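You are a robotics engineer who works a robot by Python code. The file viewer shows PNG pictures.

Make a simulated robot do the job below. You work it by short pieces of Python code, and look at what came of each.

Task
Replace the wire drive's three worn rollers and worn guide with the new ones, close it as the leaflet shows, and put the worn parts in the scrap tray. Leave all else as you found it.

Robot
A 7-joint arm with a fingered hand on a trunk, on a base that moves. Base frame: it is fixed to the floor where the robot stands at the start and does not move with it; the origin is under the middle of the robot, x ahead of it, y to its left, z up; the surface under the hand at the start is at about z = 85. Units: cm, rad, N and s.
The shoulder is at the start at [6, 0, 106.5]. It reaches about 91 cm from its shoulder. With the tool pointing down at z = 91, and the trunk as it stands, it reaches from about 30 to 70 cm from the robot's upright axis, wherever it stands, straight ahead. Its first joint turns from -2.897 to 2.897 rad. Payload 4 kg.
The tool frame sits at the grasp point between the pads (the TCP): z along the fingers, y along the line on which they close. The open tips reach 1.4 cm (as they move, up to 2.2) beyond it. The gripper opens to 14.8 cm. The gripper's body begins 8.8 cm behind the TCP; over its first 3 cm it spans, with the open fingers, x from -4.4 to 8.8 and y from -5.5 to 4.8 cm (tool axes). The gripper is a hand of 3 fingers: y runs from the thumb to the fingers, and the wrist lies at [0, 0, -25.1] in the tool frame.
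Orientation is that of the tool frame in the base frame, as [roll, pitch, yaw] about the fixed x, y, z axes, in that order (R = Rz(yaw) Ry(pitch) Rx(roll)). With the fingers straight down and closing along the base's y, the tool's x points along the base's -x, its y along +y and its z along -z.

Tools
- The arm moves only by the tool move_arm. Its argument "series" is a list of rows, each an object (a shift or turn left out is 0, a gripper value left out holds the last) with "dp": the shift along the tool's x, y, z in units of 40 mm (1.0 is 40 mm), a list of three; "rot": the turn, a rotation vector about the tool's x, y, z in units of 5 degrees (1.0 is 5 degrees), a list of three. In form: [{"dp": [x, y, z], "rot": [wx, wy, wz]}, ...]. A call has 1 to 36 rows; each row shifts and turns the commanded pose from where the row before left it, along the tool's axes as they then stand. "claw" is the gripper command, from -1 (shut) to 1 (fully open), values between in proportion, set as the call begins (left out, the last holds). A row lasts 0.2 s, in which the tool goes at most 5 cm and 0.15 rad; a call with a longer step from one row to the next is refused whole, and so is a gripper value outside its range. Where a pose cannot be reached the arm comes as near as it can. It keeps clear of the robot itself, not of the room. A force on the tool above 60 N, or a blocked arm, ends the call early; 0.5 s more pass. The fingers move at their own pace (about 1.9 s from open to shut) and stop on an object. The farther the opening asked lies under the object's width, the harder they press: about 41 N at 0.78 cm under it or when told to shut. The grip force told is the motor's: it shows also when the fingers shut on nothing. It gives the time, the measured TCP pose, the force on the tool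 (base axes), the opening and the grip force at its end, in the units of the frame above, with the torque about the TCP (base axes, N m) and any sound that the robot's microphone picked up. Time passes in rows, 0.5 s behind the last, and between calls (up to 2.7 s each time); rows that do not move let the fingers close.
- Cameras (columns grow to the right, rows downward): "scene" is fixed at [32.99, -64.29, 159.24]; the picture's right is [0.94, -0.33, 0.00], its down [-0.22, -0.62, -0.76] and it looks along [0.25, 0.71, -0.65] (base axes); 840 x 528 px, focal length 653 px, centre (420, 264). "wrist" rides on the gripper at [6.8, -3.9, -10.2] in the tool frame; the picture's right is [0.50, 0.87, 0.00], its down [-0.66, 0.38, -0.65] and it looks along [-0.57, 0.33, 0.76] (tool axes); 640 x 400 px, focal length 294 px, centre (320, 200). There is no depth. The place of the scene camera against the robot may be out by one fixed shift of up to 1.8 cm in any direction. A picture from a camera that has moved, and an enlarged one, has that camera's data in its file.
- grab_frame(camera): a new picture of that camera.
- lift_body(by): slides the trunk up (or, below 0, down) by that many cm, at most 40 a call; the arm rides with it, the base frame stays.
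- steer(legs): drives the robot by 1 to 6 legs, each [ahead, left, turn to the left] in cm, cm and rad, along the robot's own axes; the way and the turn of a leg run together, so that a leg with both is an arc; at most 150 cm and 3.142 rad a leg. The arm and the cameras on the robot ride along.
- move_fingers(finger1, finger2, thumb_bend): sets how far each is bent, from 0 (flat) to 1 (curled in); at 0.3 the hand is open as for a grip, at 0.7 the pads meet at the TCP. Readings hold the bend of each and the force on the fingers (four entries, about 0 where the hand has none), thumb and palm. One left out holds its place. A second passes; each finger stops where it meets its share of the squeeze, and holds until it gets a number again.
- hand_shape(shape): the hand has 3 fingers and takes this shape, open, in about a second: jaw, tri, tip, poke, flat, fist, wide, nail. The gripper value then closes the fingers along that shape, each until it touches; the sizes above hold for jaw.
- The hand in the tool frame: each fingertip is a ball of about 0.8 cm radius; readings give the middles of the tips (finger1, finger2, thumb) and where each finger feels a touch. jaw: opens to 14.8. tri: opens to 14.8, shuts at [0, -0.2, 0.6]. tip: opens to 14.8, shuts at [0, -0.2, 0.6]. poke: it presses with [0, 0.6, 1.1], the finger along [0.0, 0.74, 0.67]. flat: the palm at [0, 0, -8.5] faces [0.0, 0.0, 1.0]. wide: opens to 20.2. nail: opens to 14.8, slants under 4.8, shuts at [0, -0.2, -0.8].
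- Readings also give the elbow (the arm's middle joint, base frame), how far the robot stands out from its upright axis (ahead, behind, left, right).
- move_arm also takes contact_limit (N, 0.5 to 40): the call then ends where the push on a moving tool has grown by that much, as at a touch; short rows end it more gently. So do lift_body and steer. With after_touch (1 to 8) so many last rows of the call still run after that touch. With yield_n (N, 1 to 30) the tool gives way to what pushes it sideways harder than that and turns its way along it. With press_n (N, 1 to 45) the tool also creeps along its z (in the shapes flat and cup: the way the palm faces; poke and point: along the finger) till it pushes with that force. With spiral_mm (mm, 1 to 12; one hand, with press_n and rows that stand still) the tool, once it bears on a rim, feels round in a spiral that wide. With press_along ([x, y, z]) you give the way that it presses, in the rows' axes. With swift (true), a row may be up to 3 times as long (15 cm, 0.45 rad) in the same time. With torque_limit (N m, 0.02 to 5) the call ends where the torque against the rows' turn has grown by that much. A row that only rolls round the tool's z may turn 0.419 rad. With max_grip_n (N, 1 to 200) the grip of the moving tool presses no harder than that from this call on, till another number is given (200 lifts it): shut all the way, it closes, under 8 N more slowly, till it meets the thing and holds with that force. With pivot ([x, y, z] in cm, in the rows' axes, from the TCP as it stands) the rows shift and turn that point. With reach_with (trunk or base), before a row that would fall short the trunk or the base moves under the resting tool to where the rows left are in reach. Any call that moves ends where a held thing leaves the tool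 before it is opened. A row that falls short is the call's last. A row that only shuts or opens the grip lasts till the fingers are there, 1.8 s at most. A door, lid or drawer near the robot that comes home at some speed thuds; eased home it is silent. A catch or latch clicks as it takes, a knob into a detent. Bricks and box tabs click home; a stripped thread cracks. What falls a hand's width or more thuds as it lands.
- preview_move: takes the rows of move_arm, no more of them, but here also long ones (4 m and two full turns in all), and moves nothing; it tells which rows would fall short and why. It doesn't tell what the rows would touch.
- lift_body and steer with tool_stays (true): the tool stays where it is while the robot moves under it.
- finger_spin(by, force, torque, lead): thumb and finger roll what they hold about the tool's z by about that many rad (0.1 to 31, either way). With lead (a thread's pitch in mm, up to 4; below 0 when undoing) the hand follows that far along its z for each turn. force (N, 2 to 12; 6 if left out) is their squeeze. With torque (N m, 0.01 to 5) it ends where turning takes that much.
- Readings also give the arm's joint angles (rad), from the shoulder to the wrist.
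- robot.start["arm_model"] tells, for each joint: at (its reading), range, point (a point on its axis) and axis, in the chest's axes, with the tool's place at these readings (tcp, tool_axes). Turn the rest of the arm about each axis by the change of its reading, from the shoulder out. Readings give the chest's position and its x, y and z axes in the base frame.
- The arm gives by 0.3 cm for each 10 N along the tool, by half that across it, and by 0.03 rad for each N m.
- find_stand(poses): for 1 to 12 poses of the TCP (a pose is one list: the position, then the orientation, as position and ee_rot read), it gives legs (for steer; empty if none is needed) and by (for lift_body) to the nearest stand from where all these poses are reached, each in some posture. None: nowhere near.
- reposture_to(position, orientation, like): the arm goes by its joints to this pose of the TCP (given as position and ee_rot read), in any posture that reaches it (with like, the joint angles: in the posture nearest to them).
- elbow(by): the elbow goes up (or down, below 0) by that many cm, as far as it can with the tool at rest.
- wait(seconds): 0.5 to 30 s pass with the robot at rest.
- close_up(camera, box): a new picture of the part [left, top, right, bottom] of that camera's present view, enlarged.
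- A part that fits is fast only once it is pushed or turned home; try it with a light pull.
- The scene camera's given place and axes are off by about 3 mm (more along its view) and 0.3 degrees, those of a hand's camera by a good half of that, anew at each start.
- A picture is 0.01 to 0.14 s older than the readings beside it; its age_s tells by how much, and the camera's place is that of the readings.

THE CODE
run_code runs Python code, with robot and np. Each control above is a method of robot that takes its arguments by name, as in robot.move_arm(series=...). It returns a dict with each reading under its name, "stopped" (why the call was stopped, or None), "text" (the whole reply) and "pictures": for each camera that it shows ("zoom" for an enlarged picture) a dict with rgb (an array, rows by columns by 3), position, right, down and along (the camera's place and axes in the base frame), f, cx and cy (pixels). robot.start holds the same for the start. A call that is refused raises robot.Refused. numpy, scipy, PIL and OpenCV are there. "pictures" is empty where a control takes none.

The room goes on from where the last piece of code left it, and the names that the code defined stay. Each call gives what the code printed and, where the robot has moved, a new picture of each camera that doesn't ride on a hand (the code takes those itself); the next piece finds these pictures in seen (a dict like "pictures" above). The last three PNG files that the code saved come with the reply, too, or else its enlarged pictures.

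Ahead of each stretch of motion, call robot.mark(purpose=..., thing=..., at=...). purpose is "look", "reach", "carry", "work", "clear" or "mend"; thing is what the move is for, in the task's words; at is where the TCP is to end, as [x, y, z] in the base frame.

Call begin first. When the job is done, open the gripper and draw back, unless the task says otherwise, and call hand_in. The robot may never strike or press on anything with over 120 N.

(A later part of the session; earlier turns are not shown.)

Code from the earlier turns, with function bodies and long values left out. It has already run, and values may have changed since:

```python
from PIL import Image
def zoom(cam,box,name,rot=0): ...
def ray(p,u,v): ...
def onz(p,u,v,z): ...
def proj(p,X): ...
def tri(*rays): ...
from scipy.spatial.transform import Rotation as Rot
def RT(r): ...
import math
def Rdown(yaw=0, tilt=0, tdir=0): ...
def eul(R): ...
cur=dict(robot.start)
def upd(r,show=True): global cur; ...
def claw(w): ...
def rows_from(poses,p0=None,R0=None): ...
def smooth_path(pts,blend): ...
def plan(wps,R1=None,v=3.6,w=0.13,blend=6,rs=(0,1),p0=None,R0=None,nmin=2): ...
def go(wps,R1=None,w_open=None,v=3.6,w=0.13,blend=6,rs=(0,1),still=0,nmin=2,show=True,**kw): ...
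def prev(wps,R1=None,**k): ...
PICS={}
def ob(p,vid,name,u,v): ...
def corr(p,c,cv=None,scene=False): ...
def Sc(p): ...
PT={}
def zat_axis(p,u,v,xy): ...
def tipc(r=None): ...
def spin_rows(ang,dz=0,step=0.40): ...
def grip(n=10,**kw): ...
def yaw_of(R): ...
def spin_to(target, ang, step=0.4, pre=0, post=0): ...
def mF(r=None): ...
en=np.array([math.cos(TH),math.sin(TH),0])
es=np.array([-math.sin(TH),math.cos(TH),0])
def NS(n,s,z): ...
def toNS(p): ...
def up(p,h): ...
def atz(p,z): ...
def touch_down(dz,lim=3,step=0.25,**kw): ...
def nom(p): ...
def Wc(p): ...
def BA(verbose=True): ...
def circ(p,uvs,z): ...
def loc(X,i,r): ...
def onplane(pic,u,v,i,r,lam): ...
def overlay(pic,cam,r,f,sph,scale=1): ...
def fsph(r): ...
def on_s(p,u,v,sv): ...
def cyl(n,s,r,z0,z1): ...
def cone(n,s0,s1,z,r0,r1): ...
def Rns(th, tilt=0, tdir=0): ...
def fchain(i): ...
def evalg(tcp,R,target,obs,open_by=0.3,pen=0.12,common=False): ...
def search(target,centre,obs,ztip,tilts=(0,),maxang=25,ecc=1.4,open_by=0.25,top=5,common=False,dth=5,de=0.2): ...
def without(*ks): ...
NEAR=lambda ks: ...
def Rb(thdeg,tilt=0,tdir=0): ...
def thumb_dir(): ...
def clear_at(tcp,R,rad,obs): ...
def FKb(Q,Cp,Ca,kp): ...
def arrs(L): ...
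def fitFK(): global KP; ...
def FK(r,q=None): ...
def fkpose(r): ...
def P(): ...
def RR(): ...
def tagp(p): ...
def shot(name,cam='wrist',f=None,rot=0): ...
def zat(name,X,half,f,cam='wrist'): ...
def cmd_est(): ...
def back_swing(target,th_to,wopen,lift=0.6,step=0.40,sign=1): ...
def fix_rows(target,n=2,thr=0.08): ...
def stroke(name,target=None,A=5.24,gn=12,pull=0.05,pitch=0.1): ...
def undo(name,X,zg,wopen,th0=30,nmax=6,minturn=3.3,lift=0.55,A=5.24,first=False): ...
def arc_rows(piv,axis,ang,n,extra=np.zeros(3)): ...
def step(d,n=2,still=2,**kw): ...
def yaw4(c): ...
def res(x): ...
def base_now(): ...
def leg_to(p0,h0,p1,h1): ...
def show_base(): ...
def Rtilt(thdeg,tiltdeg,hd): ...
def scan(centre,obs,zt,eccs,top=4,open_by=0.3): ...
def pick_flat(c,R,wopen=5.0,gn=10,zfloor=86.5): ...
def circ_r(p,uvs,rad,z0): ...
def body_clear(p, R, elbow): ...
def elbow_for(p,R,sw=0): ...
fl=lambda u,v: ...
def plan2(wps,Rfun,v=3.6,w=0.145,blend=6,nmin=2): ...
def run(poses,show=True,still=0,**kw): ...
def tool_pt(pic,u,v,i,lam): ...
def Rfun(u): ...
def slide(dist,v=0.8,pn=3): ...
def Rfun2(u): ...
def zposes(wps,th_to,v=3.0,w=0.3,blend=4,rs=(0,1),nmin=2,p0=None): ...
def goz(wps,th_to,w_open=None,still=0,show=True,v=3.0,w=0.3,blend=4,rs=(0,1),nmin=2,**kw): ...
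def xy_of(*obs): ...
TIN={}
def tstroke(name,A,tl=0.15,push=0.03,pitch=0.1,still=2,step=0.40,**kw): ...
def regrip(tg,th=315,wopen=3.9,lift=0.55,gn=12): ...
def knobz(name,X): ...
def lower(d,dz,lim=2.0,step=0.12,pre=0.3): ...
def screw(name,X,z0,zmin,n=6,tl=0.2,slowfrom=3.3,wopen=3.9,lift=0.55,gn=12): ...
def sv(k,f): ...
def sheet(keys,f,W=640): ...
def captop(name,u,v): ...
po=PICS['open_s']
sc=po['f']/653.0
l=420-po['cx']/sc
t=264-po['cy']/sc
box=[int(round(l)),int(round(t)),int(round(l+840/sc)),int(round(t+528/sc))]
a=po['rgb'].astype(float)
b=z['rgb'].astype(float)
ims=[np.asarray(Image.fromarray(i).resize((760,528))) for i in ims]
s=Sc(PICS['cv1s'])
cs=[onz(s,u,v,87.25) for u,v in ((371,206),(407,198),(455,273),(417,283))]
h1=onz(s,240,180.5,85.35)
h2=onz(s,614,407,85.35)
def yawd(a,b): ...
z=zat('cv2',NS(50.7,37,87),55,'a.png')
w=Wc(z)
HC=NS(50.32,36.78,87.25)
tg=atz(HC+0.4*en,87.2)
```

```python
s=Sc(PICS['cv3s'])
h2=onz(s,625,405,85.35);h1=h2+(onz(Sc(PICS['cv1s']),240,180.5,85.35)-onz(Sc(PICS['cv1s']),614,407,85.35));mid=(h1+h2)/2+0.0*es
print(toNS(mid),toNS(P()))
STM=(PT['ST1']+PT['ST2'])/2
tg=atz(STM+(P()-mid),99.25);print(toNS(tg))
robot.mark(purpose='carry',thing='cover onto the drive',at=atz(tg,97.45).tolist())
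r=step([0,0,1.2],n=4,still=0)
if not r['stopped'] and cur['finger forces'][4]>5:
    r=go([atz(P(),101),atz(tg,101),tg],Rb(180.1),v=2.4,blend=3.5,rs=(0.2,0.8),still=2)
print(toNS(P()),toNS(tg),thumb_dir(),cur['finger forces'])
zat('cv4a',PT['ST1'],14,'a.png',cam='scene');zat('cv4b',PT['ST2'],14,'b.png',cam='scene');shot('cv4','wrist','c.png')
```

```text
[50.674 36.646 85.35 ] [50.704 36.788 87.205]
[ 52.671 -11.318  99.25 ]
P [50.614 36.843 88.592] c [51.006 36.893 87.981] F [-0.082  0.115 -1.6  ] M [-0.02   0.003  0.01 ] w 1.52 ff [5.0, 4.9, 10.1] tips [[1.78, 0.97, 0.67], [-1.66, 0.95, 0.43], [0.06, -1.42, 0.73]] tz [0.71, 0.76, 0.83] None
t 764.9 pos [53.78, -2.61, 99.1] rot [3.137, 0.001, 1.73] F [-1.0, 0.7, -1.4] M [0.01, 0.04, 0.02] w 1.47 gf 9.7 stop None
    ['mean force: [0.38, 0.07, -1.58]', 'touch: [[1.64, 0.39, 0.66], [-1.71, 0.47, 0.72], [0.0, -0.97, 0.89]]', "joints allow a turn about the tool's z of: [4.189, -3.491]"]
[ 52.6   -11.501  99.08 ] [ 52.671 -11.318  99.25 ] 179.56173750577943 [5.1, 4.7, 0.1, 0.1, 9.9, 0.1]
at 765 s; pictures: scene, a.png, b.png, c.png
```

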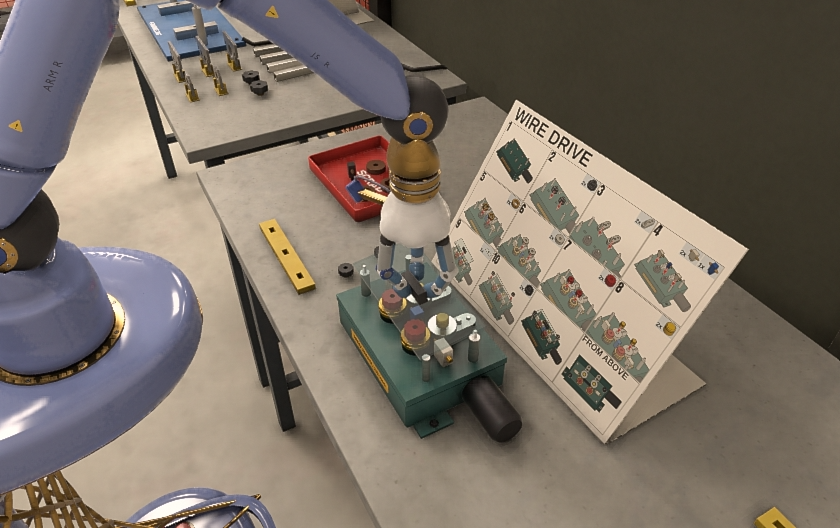

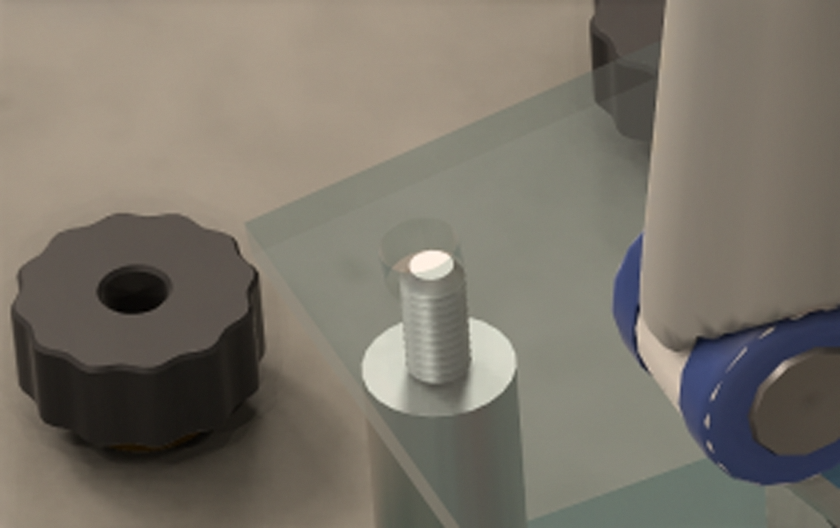

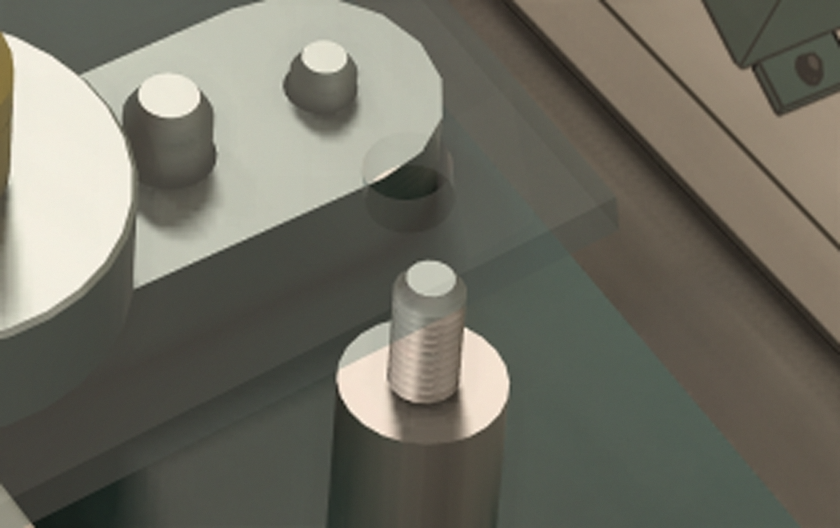

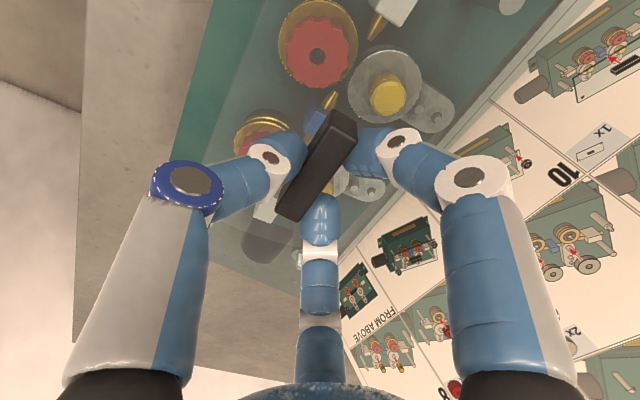

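```python
def enh(p,f,g=1.8):
    a=p['rgb'].astype(float);m=cv2.GaussianBlur(a,(0,0),25);Image.fromarray(np.clip(m+(a-m)*g,0,255).astype(np.uint8)).save(f)
import cv2
z=zat('cv4all',NS(52.6,-11.4,96),52,None,cam='scene');enh(z,'a.png')
z=zat('cv4w2',PT['ST2'],34,None);enh(z,'b.png')
z=tagp(robot.close_up(camera='wrist',box=[160,0,580,300])['pictures']['zoom']);PICS['cv4w']=z;enh(z,'c.png')
s=Sc(PICS['cv1s'])
for nm,(u,v) in dict(NL=(197,170),FR=(662,417),FRb=(663,425),NRb=(375,503),NLb=(198,178)).items():
    print(nm,toNS(onz(s,u,v,85.05 if nm.endswith('b') else 85.35)))
print(cur['fingertips'],cur['touch'])
```

```text
NL [46.022 47.343 85.35 ]
FR [54.662 26.21  85.35 ]
FRb [54.657 26.185 85.05 ]
NRb [45.183 26.704 85.05 ]
NLb [45.994 47.307 85.05 ]
[[1.75, 0.88, 0.64], [-1.73, 0.89, 0.45], [0.06, -1.42, 0.73]] [[1.64, 0.39, 0.66], [-1.71, 0.47, 0.72], [0.0, -0.97, 0.89]]
at 765 s; pictures: a.png, b.png, c.png
```

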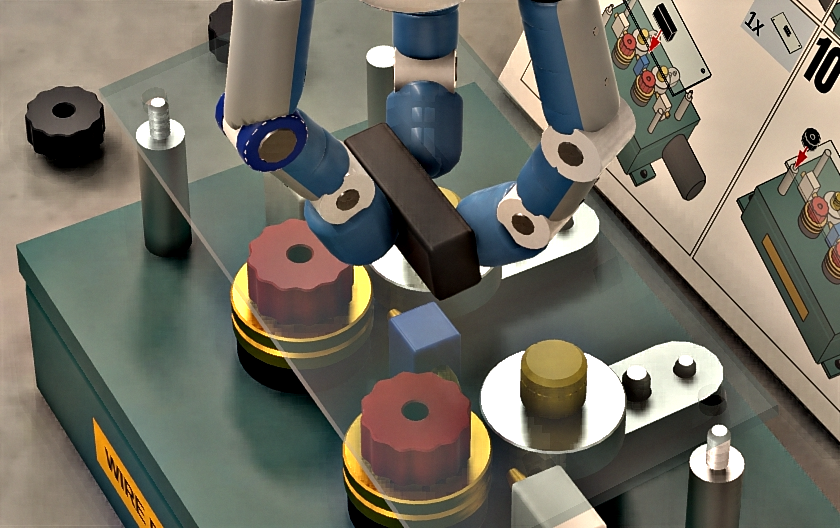

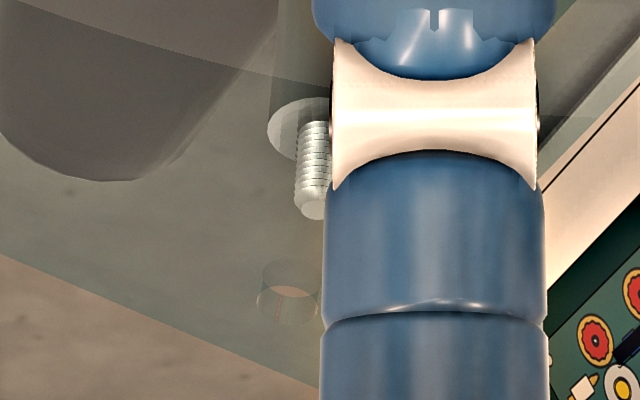

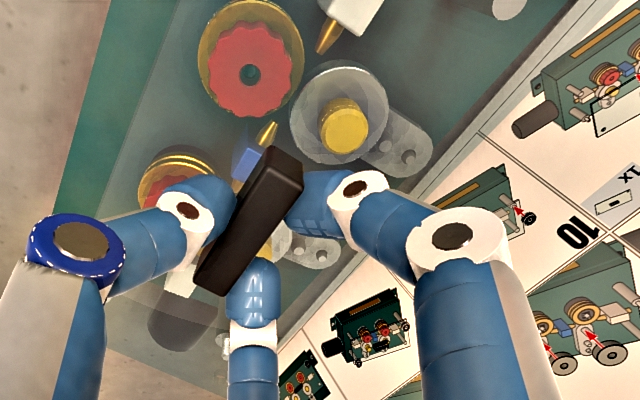

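```python
from scipy.optimize import least_squares
B3=np.c_[en,es,[0,0,1]]
HO=toNS(PT['ST1']-PT['ST2'])/2;HO[2]=0;print(HO)
def cpose(x,X): return NS(*x[:3])+B3@Rot.from_rotvec(x[3:6]).apply(np.array(X,float))
def fitc(obs,x0,show=True):
    def res(x): return np.concatenate([wt*(np.array(proj(c,cpose(x,X)))-uv)*np.linalg.norm(cpose(x,X)-np.array(c['position']))/c['f'] for c,X,uv,wt in obs])
    r=least_squares(res,x0)
    if show: print('centre',r.x[:3],'rot deg',np.degrees(r.x[3:]),'res',np.round(res(r.x),2))
    return r.x
TKc=0.3;a_,b_=4.73,10.33
H1b=[HO[0],HO[1],0];H1t=[HO[0],HO[1],TKc];H2b=[-HO[0],-HO[1],0];H2t=[-HO[0],-HO[1],TKc]
hd=[[-.62,2.5,2.2],[.62,2.5,2.2],[.62,-2.5,2.2],[-.62,-2.5,2.2]]
s=Sc(PICS['cv1s'])
x=fitc([(s,H1t,(240,180.5),1),(s,H2t,(614,407),1),(s,[-a_,b_,TKc],(197,170),1),(s,[a_,-b_,TKc],(662,417),1),(s,[-a_,-b_,0],(375,503),1)]+[(s,h,uv,.5) for h,uv in zip(hd,((371,206),(407,198),(455,273),(417,283)))],[50,37,85,0,0,0])
sa=Sc(PICS['cv4a']);sb=Sc(PICS['cv4b']);sall=Sc(PICS['cv4all']);w2=Wc(PICS['cv4w2']);w1=Wc(PICS['cv4w'])
obs=[(sa,H1t,(420,245),1),(sa,H1b,(422,272),1),(sa,[-a_,b_,TKc],(246,224),1),(sb,H2t,(408,166),1),(sb,H2b,(408,198),1),(sb,[a_,-b_,TKc],(616,200),1),(w2,H2b,(286,277),1),(w2,H2t,(286,305),1)]
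obs+=[(sall,h,uv,.5) for h,uv in zip(hd,((345,139),(386,124),(474,233),(431,252)))]+[(w1,h,uv,.5) for h,uv in zip(hd,((265,168),(303,181),(218,295),(194,283)))]
x=fitc(obs,[52.6,-11.4,97,0,0,0]);XC=x
print('holes',toNS(cpose(x,H1b)),toNS(cpose(x,H2b)))
print('studs',toNS(PT['ST1']),toNS(PT['ST2']),toNS(onz(sa,431,264,96.43)),toNS(onz(sb,431,277,96.43)),toNS(onz(w2,314,208,96.43)))
```

```text
[-3.601  9.17   0.   ]
centre [50.241 36.404 85.296] rot deg [-0.28   0.385 -2.469] res [-0.04 -0.04  0.04 -0.01  0.03  0.02 -0.02 -0.   -0.01 -0.    0.01  0.03
  0.01  0.01 -0.02  0.02  0.    0.01]
centre [ 52.427 -11.51   97.032] rot deg [-1.204 -6.362 -0.452] res [-0.04  0.02 -0.01 -0.01  0.03 -0.01 -0.    0.03  0.01 -0.02 -0.07  0.02
  0.04  0.06 -0.   -0.02 -0.01  0.04 -0.02 -0.   -0.    0.01  0.01  0.02
  0.03 -0.03  0.01  0.1   0.09  0.04 -0.04 -0.02]
holes [48.931 -2.319 96.445] [ 55.923 -20.702  97.62 ]
studs [49.04  -2.29  96.435] [ 56.243 -20.629  96.419] [49.058 -2.255 96.43 ] [ 56.256 -20.619  96.43 ] [ 56.221 -20.781  96.43 ]
at 765 s; pictures: none, as the robot has not moved
```

```python
def align_cover(x,zc,**kw):
    Rc=B3@Rot.from_rotvec(x[3:]).as_matrix()@B3.T;c=NS(*x[:3]);ct=atz(NS(52.655,-11.44,0),zc)
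    p1=ct+Rc.T@(P()-c);R1=Rc.T@RR();print('to',toNS(p1))
    return go([p1],R1,v=0.3,w=0.035,nmin=3,still=2,**kw)
r=align_cover(XC,96.9)
print(toNS(P()),cur['fingertips'],cur['finger forces'])
def covpics(k):
    a=zat(k+'a',PT['ST1'],14,None,cam='scene');b=zat(k+'b',PT['ST2'],14,None,cam='scene');c=zat(k+'w',PT['ST2'],34,None)
    enh(a,'a.png',1.5);enh(b,'b.png',1.8);enh(c,'c.png',1.8)
covpics('cv5')
```

```text
to [ 53.054 -11.471  98.916]
t 766.6 pos [54.09, -2.49, 98.85] rot [-3.035, -0.022, 1.742] F [0.1, -0.5, -1.1] M [0.01, -0.01, 0.02] w 1.47 gf 9.5 stop None
    ['mean force: [-0.13, 0.63, -1.37]', 'touch: [[1.68, 0.39, 0.78], [-1.65, 0.39, 0.7], [-0.03, -1.01, 0.83]]', "joints allow a turn about the tool's z of: [4.014, -3.491]"]
[ 52.951 -11.421  98.847] [[1.64, 0.93, 0.62], [-1.73, 0.89, 0.45], [0.03, -1.57, 0.79]] [5.3, 4.8, 0.0, 0.0, 9.9, 0.0]
at 767 s; pictures: scene, a.png, b.png, c.png
```

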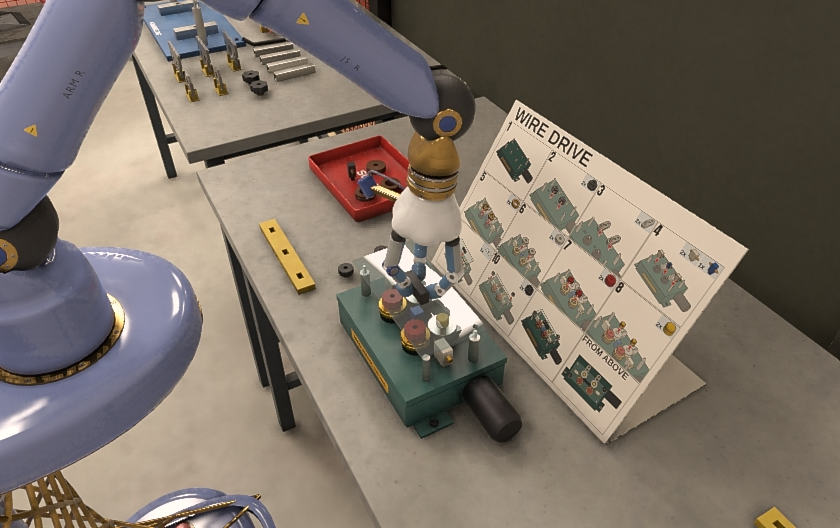

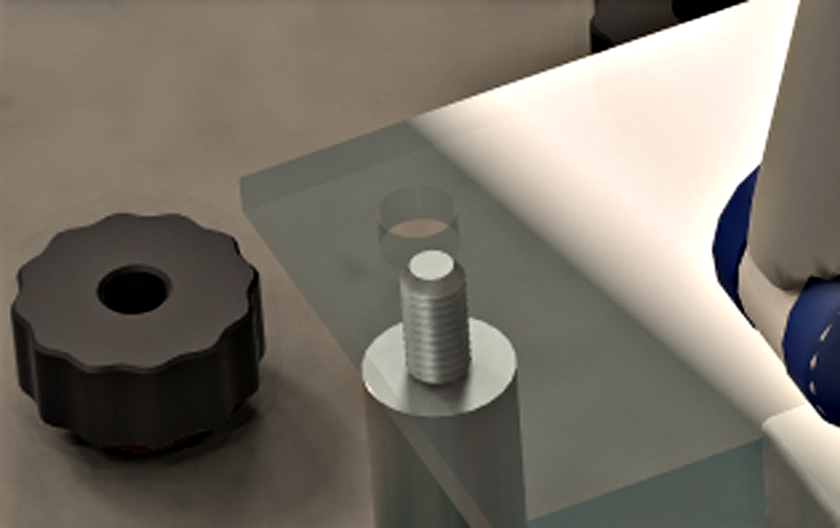

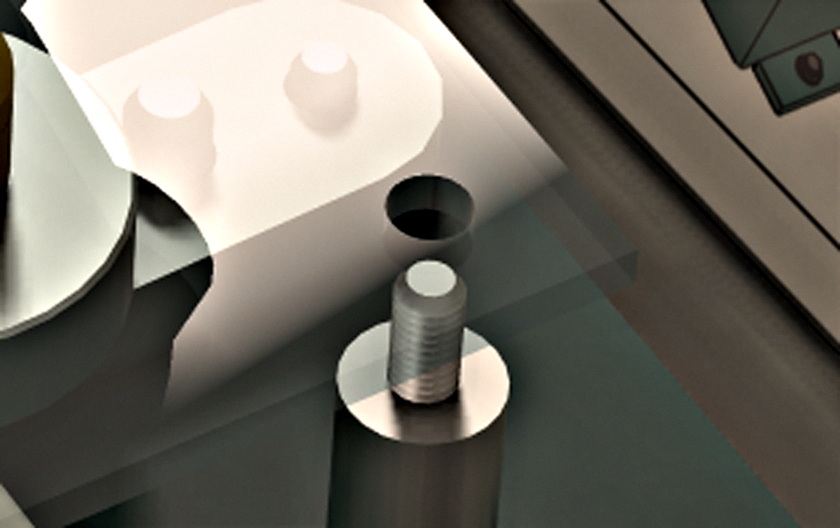

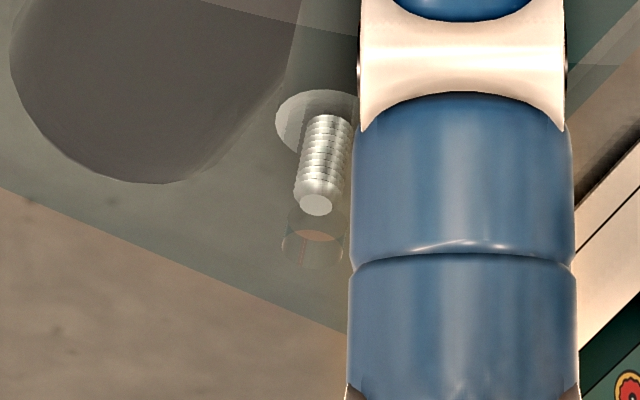

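```python
sa=Sc(PICS['cv5a']);sb=Sc(PICS['cv5b']);w2=Wc(PICS['cv5w'])
Hb,zh=xy_of((w2,315,220),(sb,428.5,241));Sb,zs=xy_of((w2,316,205),(sb,431,277));print(toNS(Sb-Hb),zh,zs)
print(toNS(zat_axis(sa,419.5,243,PT['ST1'])-zat_axis(sa,431,264,PT['ST1'])))
d=NS(0.05,-0.025,0)
r=lower(d,1.7,lim=2.5,step=0.12,pre=0.1)
covpics('cv6')
```

```text
[ 0.004 -0.068 -0.311] [np.float64(96.70796271266416), np.float64(96.89282641547463)] [np.float64(96.44474677099676), np.float64(96.53494969016488)]
[-0.082  0.033  0.258]
P [ 53.111 -11.45   97.431] c [ 53.282 -11.485  96.825] F [-0.526 -0.115  0.1  ] M [-0.041 -0.003 -0.01 ] w 1.46 [[1.63, 0.9, 0.51], [-1.73, 0.89, 0.45], [0.03, -1.57, 0.79]] stopped in row 16: the force on the tool changed by as much as was asked; the commanded pose now lies on the row's line, as far along as the tool got
at 770 s; pictures: scene, a.png, b.png, c.png
```

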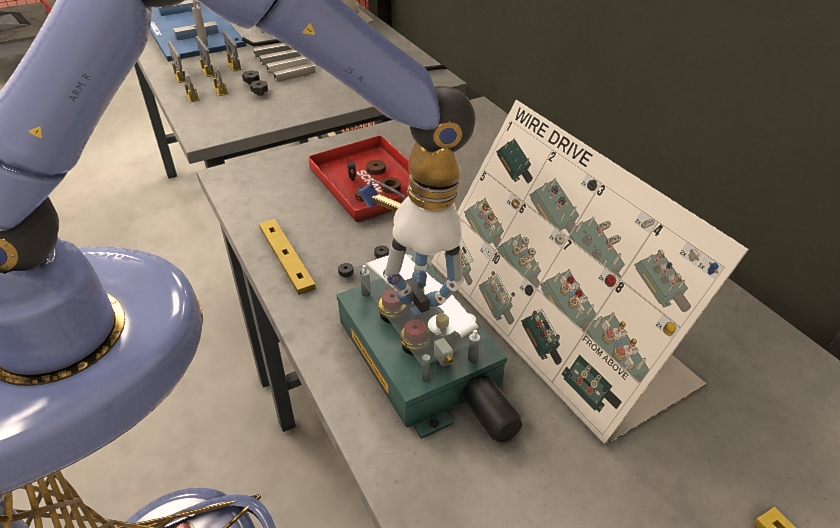

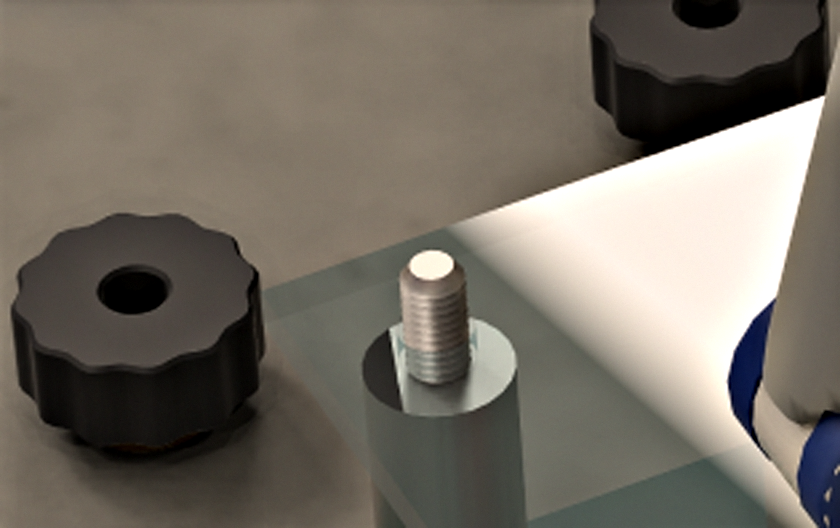

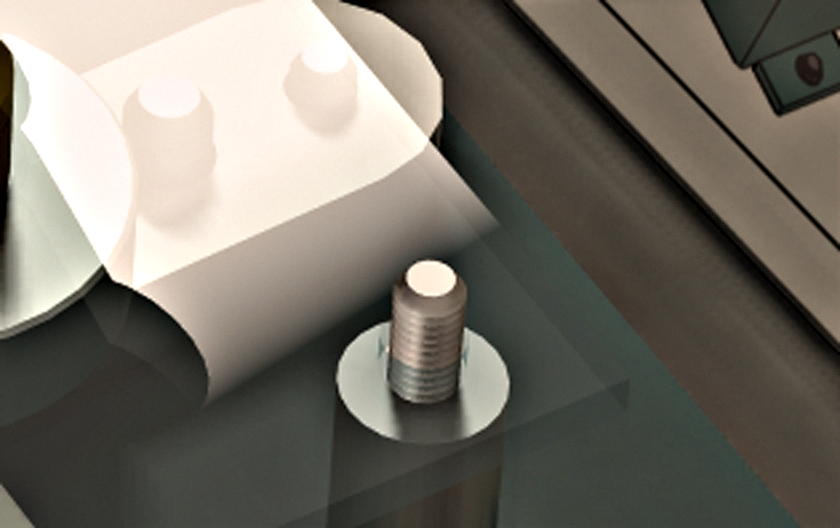

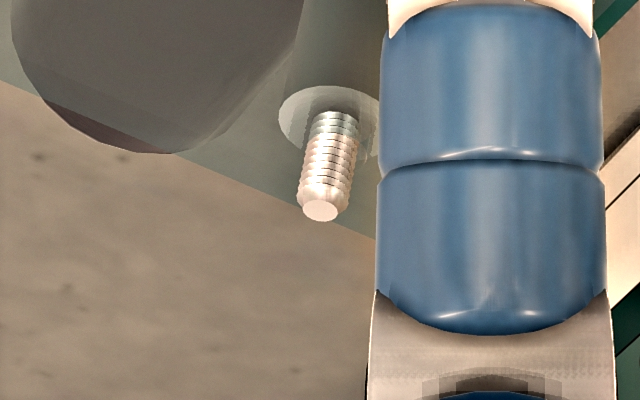

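```python
robot.mark(purpose='clear',thing='cover',at=atz(P(),101).tolist())
r=upd(robot.move_arm(series=[{},{}],claw=claw(4.0)))
print(cur['fingertips'],cur['finger forces'],cur['shape'])
s=Sc(PICS['cv4a']);KK1=onz(s,135,290,86.72);print(toNS(KK1))
robot.mark(purpose='reach',thing='black cover knob (left)',at=atz(KK1,86.95).tolist())
p=P()
if max(cur['finger forces'])<0.6:
    r=go([atz(p+0.3*en,101),atz(KK1,101),atz(KK1,88.8)],Rb(180),v=2.6,blend=3,rs=(0.1,0.6),still=1)
print(toNS(P()),thumb_dir())
zat('kk1',KK1,90,'a.png');zat('kk1s',KK1,30,'b.png',cam='scene');zat('cov_on',NS(52.6,-11.4,95),62,'c.png',cam='scene')
```

```text
t 771.3 pos [54.16, -2.28, 97.5] rot [-3.035, -0.022, 1.742] F [0.0, 0.3, -0.8] M [-0.02, -0.01, -0.03] w 1.92 gf 0.0 stop None
    ['mean force: [0.26, -0.47, -0.72]', "joints allow a turn about the tool's z of: [4.014, -3.491]"]
[[1.8, 1.1, 0.7], [-1.99, 1.14, 0.52], [0.1, -1.92, 0.96]] [0.2, 0.1, 0.1, 0.0, 0.1, 0.0] tip
[50.413  9.216 86.72 ]
t 775.1 pos [48.16, 17.22, 88.74] rot [-3.139, 0.003, 1.737] F [0.0, 0.4, 0.3] M [0.01, -0.03, 0.02] w 4.01 gf 0.0 stop None
    ["joints allow a turn about the tool's z of: [3.665, -4.189]"]
[50.329  9.047 88.75 ] 179.9215018164129
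at 775 s; pictures: scene, a.png, b.png, c.png
```

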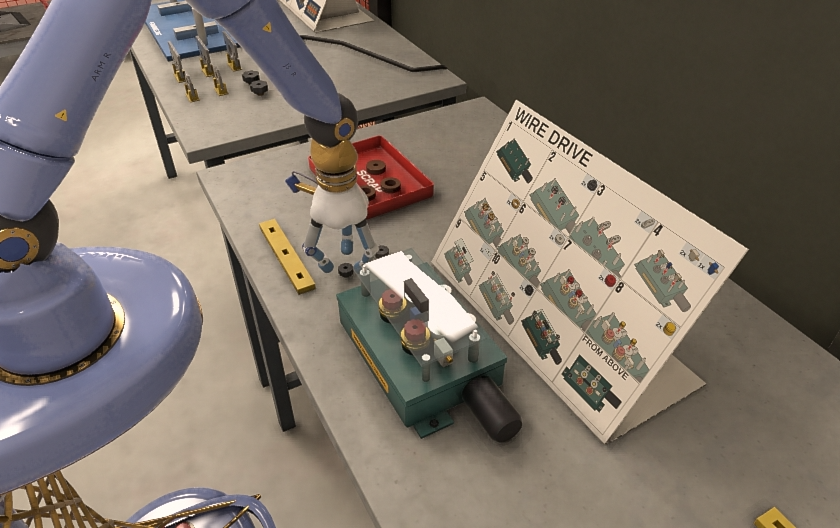

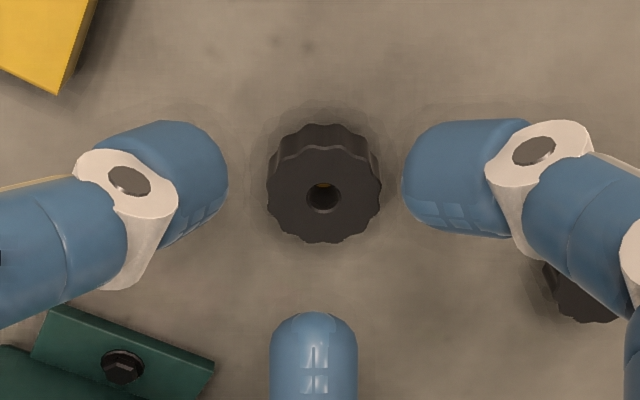

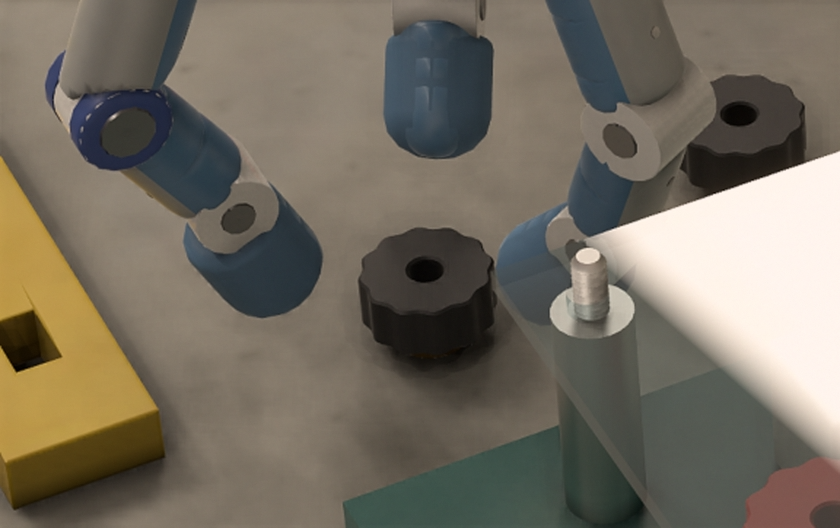

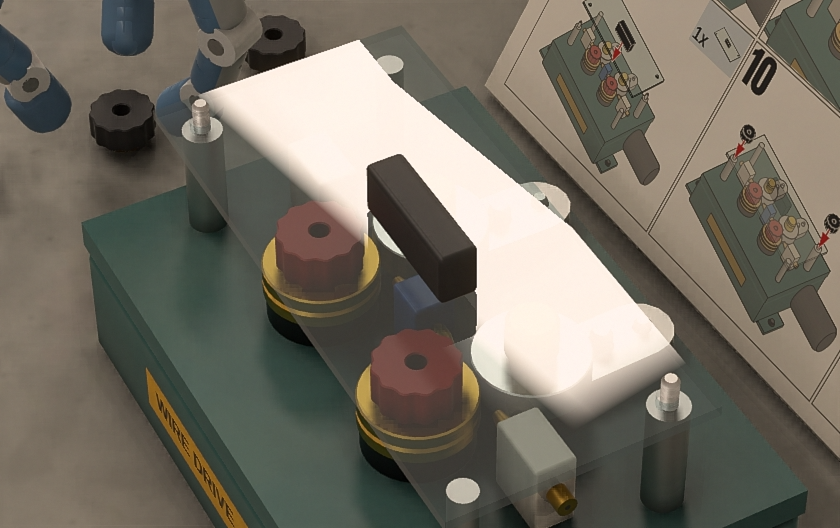

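```python
X,zs=xy_of((Wc(PICS['kk1']),323.5,197),(Sc(PICS['kk1s']),424.5,269));print(toNS(X),zs)
def fetch_knob(X,ST,label,zg=86.93):
    tg=atz(X,zg)
    go([atz(X,zg+0.85),tg],Rb(180),v=0.7,blend=0.6,nmin=3,still=1,show=False)
    r=upd(robot.move_arm(series=fix_rows(tg)+[{}],claw=-1,max_grip_n=10))
    print(toNS(P()),toNS(tipc()[0]),tipc()[1:],cur['finger forces'])
    if 1.7<cur['gripper_width']<2.6:
        off=tipc()[0]-P();tg=atz(ST-off*0.7,98.95)
        robot.mark(purpose='carry',thing=label,at=atz(tg,97.9).tolist())
        r=go([atz(P(),101.3),atz(tg,101.3),tg],Rb(180),v=2.3,blend=2.2,still=2)
        print(toNS(P()),toNS(tg),tipc()[1:])
fetch_knob(X,PT['ST1'],'black knob onto the left cover stud')
zat('kk1h',atz(PT['ST1'],97.5),70,'a.png');zat('kk1hs',atz(PT['ST1'],97.5),28,'b.png',cam='scene')
```

```text
[50.415  9.297 86.69 ] [np.float64(86.70987877530945), np.float64(86.67015288526143)]
t 777.8 pos [48.18, 17.57, 87.09] rot [-3.139, 0.003, 1.737] F [1.1, 0.0, 0.0] M [-0.02, 0.0, 0.04] w 1.98 gf 9.8 stop None
    ['mean force: [-0.22, -0.12, 0.15]', 'touch: [[1.0, 0.59, 0.57], [-1.14, 0.58, 0.58], [0.02, -1.07, 0.61]]', "joints allow a turn about the tool's z of: [3.665, -4.189]"]
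[50.442  9.341 87.014] [50.456  9.282 86.438] (array([-0.057,  0.015]), np.float64(1.7855724210003208)) [9.4, 9.4, 0.0, 0.1, 9.1, 0.1]
t 781.3 pos [48.75, 5.86, 98.85] rot [-3.141, 0.0, 1.736] F [0.3, 0.5, -0.8] M [0.01, 0.01, -0.06] w 1.88 gf 10.2 stop None
    ['mean force: [0.02, -0.05, -0.15]', 'touch: [[1.06, 0.61, 0.59], [-1.08, 0.57, 0.65], [-0.04, -1.05, 0.64]]', "joints allow a turn about the tool's z of: [4.014, -3.84]"]
[49.057 -2.256 98.857] [49.031 -2.249 98.95 ] (array([-0.101, -0.012]), np.float64(1.7595703658500124))
at 781 s; pictures: scene, a.png, b.png
```

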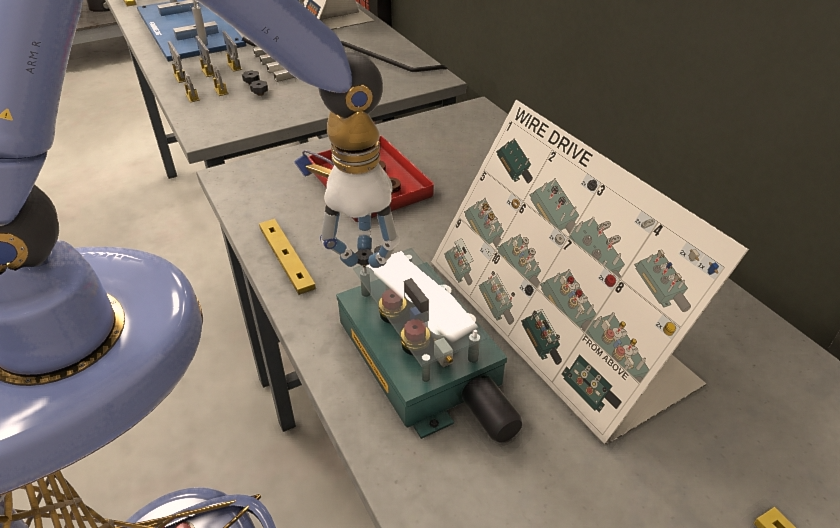

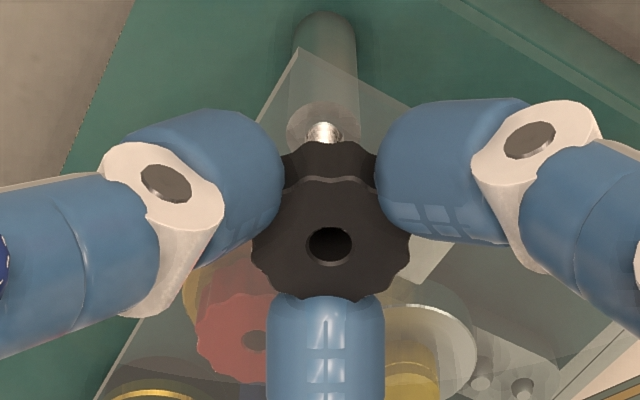

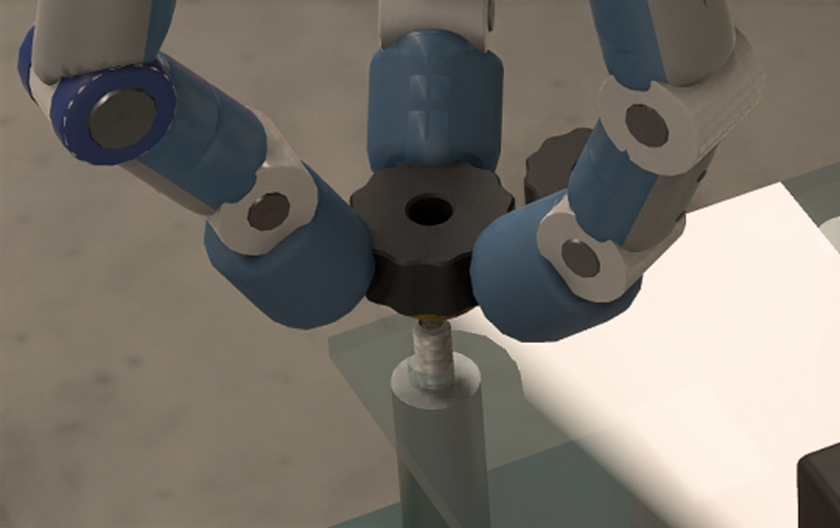

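```python
w=Wc(PICS['kk1h']);s=Sc(PICS['kk1hs'])
B,zb=xy_of((w,329,245),(s,428.5,210));S2,zs=xy_of((w,323.5,135),(s,434.5,378));print(toNS(B),zb,toNS(S2),zs,toNS(S2-B),'top-TCP',B[2]-P()[2])
d=S2-B;d[2]=0
if np.linalg.norm(d)<0.25: r=lower(d,1.2,lim=2.0,step=0.11,pre=0.25)
zat('kk1j',atz(PT['ST1'],97.5),70,'a.png');zat('kk1js',atz(PT['ST1'],97.5),28,'b.png',cam='scene')
```

```text
[49.142 -2.271 98.622] [np.float64(98.6293876396167), np.float64(98.61537574954437)] [49.039 -2.267 95.313] [np.float64(95.37045081022627), np.float64(95.25533399685115)] [-0.103  0.004 -3.309] top-TCP -0.23439351357419014
P [48.932 -2.26  97.867] c [48.92  -2.362 97.277] F [ 0.41  -1.184 -2.1  ] M [-0.035 -0.025  0.03 ] w 1.84 [[1.48, 0.76, 0.63], [-1.63, 0.86, 0.58], [-0.04, -1.77, 0.56]] stopped in row 10: the force on the tool changed by as much as was asked; the commanded pose now lies on the row's line, as far along as the tool got
at 784 s; pictures: scene, a.png, b.png
```

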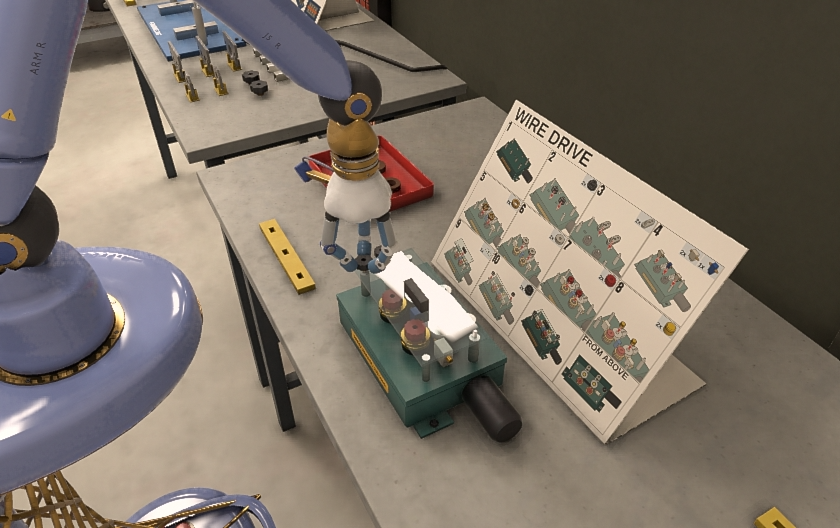

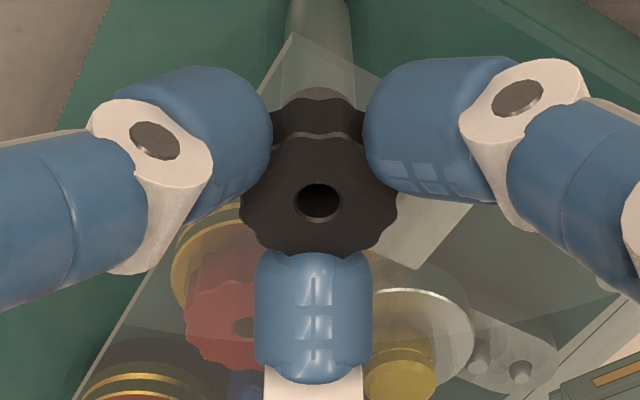

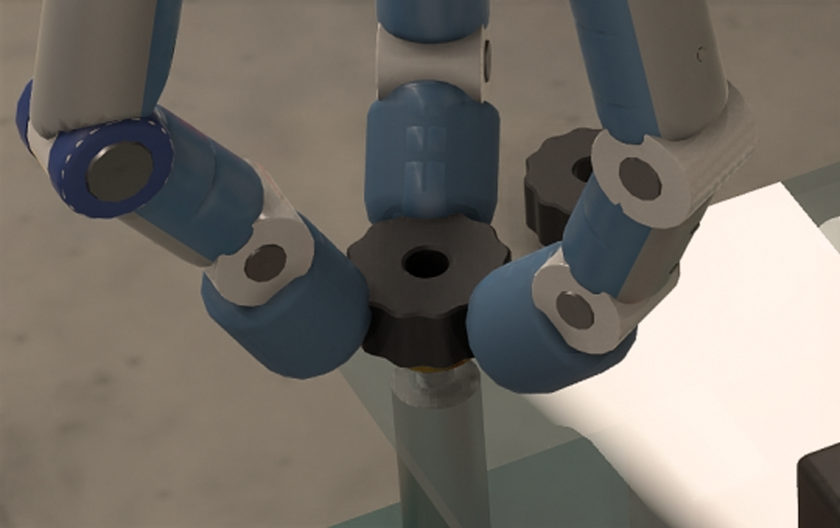

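```python
print(toNS(zat_axis(Sc(PICS['kk1js']),426,262,PT['ST1'])))
robot.mark(purpose='work',thing='screw the left black knob on',at=atz(PT['ST1'],97.48).tolist())
def screw(name,X,z0,zmin,n=6,tl=0.2,slowfrom=3.85,wopen=3.9,lift=0.55,gn=12,wr=(1.4,2.8)):
    for i in range(n):
        tg=atz(X,max(zmin,z0-0.1*TIN[name]))
        r=regrip(tg,wopen=wopen,lift=lift,gn=gn)
        if r['stopped'] or not wr[0]<cur['gripper_width']<wr[1]: return r
        slow=TIN[name]+0.84>slowfrom
        r=tstroke(name,math.radians(300),tl,push=0.0,step=0.18 if slow else 0.4)
        if r['stopped'] or np.linalg.norm(mF())>7 or abs(cur['moment'][2])>0.12: print(r['text']);return r
    return r
r=tstroke('K1',math.radians(165),0.15,push=0.0)
if not r['stopped']: r=screw('K1',PT['ST1'],97.88,97.48,n=5,wopen=3.5,lift=0)
zat('kk1m',atz(PT['ST1'],97.2),70,'a.png');zat('kk1ms',atz(PT['ST1'],97.5),28,'b.png',cam='scene')
```

```text
[49.032 -2.287 97.637]
K1 turned 165 total 0.46 P [49.108 -2.322 97.98 ] c [49.079 -2.274 97.39 ] dz 0.11 F [ 2.724 -3.051 -3.07 ] M [-0.04, 0.0, 0.02] w 1.84 q7 2.367 tz [0.62, 0.63, 0.56] None
  grip P [48.916 -2.348 97.906] c [49.005 -2.386 97.256] F [-0.328  0.461  0.9  ] w 1.74 th 315 tz [0.71, 0.75, 0.69] None
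K1 turned 300 total 1.29 P [48.936 -2.416 97.619] c [48.884 -2.432 97.043] dz -0.29 F [-1.7   -3.071  0.07 ] M [-0.01, 0.02, 0.04] w 1.96 q7 2.34 tz [0.57, 0.59, 0.54] None
  grip P [49.11  -2.298 97.778] c [49.008 -2.342 97.066] F [ 0.706 -1.233 -0.1  ] w 1.55 th 315 tz [0.68, 0.77, 0.68] None
K1 turned 300 total 2.13 P [49.048 -2.393 97.692] c [48.988 -2.434 97.055] dz -0.09 F [-1.945  0.437  0.61 ] M [-0.03, 0.04, 0.02] w 1.79 q7 2.356 tz [0.61, 0.56, 0.55] None
  grip P [49.007 -2.273 97.761] c [48.934 -2.437 97.101] F [0.51  0.016 0.7  ] w 1.79 th 315 tz [0.75, 0.66, 0.69] None
K1 turned 300 total 2.96 P [49.05  -2.364 97.62 ] c [49.    -2.465 97.063] dz -0.14 F [1.015 0.489 0.46 ] M [0.02, -0.01, 0.02] w 1.91 q7 2.361 tz [0.41, 0.51, 0.69] None
  grip P [49.11  -2.294 97.507] c [49.033 -2.459 96.938] F [ 0.746 -0.388  0.08 ] w 2.17 th 315 tz [0.43, 0.52, 0.55] None
K1 turned 300 total 3.79 P [49.014 -2.245 97.376] c [48.897 -2.424 96.889] dz -0.13 F [0.386 0.128 0.17 ] M [0.0, -0.04, 0.02] w 2.04 q7 2.346 tz [0.45, 0.43, 0.47] None
  grip P [49.138 -2.389 97.575] c [49.125 -2.512 96.909] F [ 0.279 -0.756  1.4  ] w 1.83 th 315 tz [0.67, 0.51, 0.72] None
K1 turned 180 total 4.29 P [49.127 -2.312 97.498] c [49.107 -2.347 96.922] dz -0.08 F [-0.197  0.641 -0.7  ] M [-0.02, 0.03, 0.2] w 2.05 q7 0.567 tz [0.55, 0.57, 0.58] stopped in row 20: the torque grew by the amount asked; the commanded pose is now the measured one
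t: 835.5
position: [48.85, 5.83, 97.49]
ee_rot: [3.139, 0.003, 0.947]
force: [-0.3, 0.6, -0.7]
moment: [-0.02, 0.03, 0.2]
gripper_width: 2.05
finger_force: 11.9
shape: tip
bend: [0.66, 0.65, 0.64]
finger forces: [9.3, 12.2, 0.1, 0.0, 12.2, 0.0]
fingertips: [[1.49, 0.8, 0.49], [-1.58, 0.77, 0.65], [-0.03, -1.71, 0.59]]
touch: [[1.01, 0.55, 0.55], [-1.14, 0.54, 0.57], [0.05, -1.25, 0.58]]
joint angles: [-0.115, 0.412, -0.241, 2.047, 0.145, 0.698, 0.567]
elbow: [25.26, 6.64, 144.87]
joints allow a turn about the tool's z of: [3.316, -4.712]
trunk travel left (down, up): [-59.1, -0.1]
robot x, y, heading: [3.41, 2.04, 0.164]
stands out: [51.8, 31.6, 33.3, 29.0]
chest position: [3.0, 2.11, 115.62]
chest axes: [[0.987, 0.1604, 0.0], [-0.1604, 0.987, -0.0001], [0.0, 0.0001, 1.0]]
stopped in row 20: the torque grew by the amount asked; the commanded pose is now the measured one
at 836 s; pictures: scene, a.png, b.png
```

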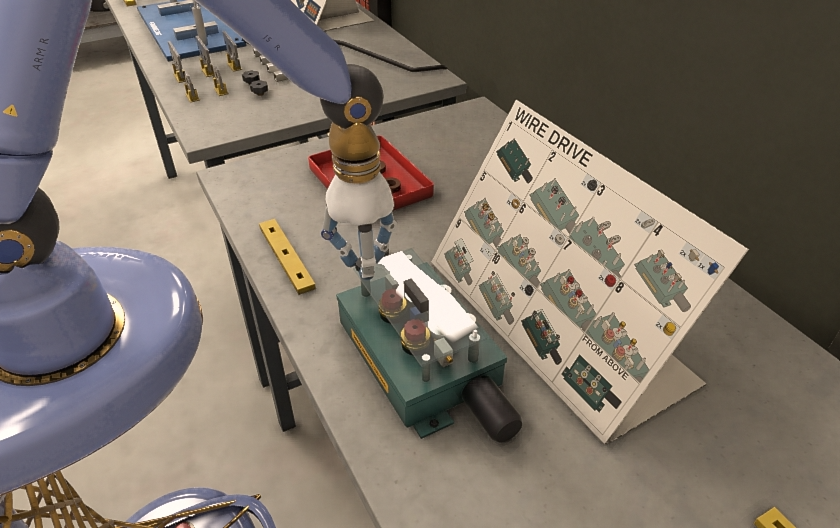

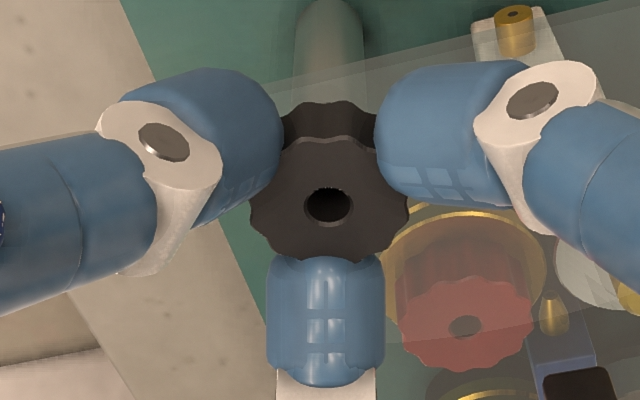

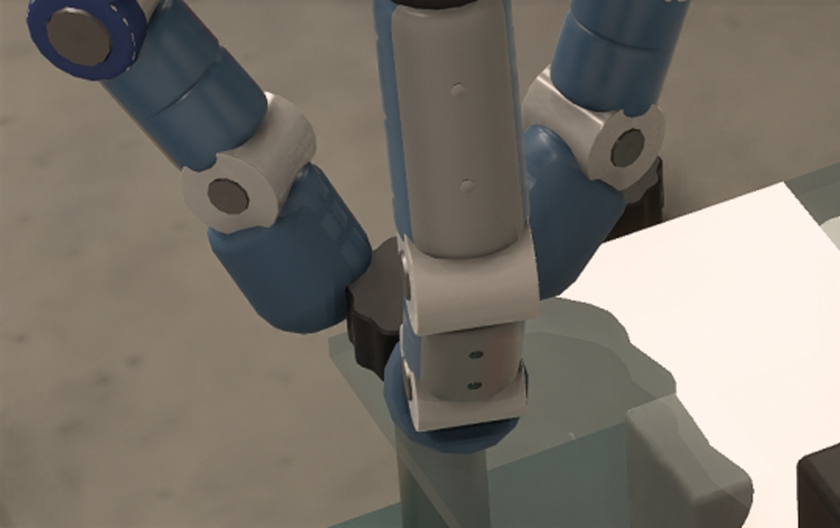

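```python
r=tstroke('K1',0.13,0.07,push=0.0,step=0.05,still=1)
robot.mark(purpose='clear',thing='left black knob',at=atz(P(),101).tolist())
r=upd(robot.move_arm(series=[{},{}],claw=claw(3.7)),False)
KK2=onz(Sc(PICS['kk1s']),738,113,86.72);print(toNS(KK2))
robot.mark(purpose='reach',thing='black cover knob (right)',at=atz(KK2,86.95).tolist())
p=P()
r=goz([atz(p,101),atz(KK2,101),atz(KK2,88.8)],180,v=2.6,blend=3,rs=(0.12,0.7),still=1)
print(toNS(P()),thumb_dir())
zat('kk2',KK2,90,'a.png');zat('kk2s',KK2,30,'b.png',cam='scene');zat('k1_on',atz(PT['ST1'],96.5),20,'c.png',cam='scene')
```

```text
K1 turned 7 total 4.31 P [49.095 -2.321 97.491] c [49.071 -2.356 96.915] dz -0.01 F [-2.187 -0.344  0.   ] M [0.03, -0.01, 0.27] w 2.05 q7 0.672 tz [0.43, 0.57, 0.62] stopped in row 5: the torque grew by the amount asked; the commanded pose is now the measured one
[57.634 10.566 86.72 ]
t 842.7 pos [55.24, 20.11, 88.62] rot [-3.141, 0.001, 1.735] F [0.6, 0.2, 0.3] M [0.0, 0.01, -0.03] w 3.59 gf 0.0 stop None
    ["joints allow a turn about the tool's z of: [3.491, -4.014]"]
[57.799 10.653 88.659] 179.85691674830687
at 843 s; pictures: scene, a.png, b.png, c.png
```

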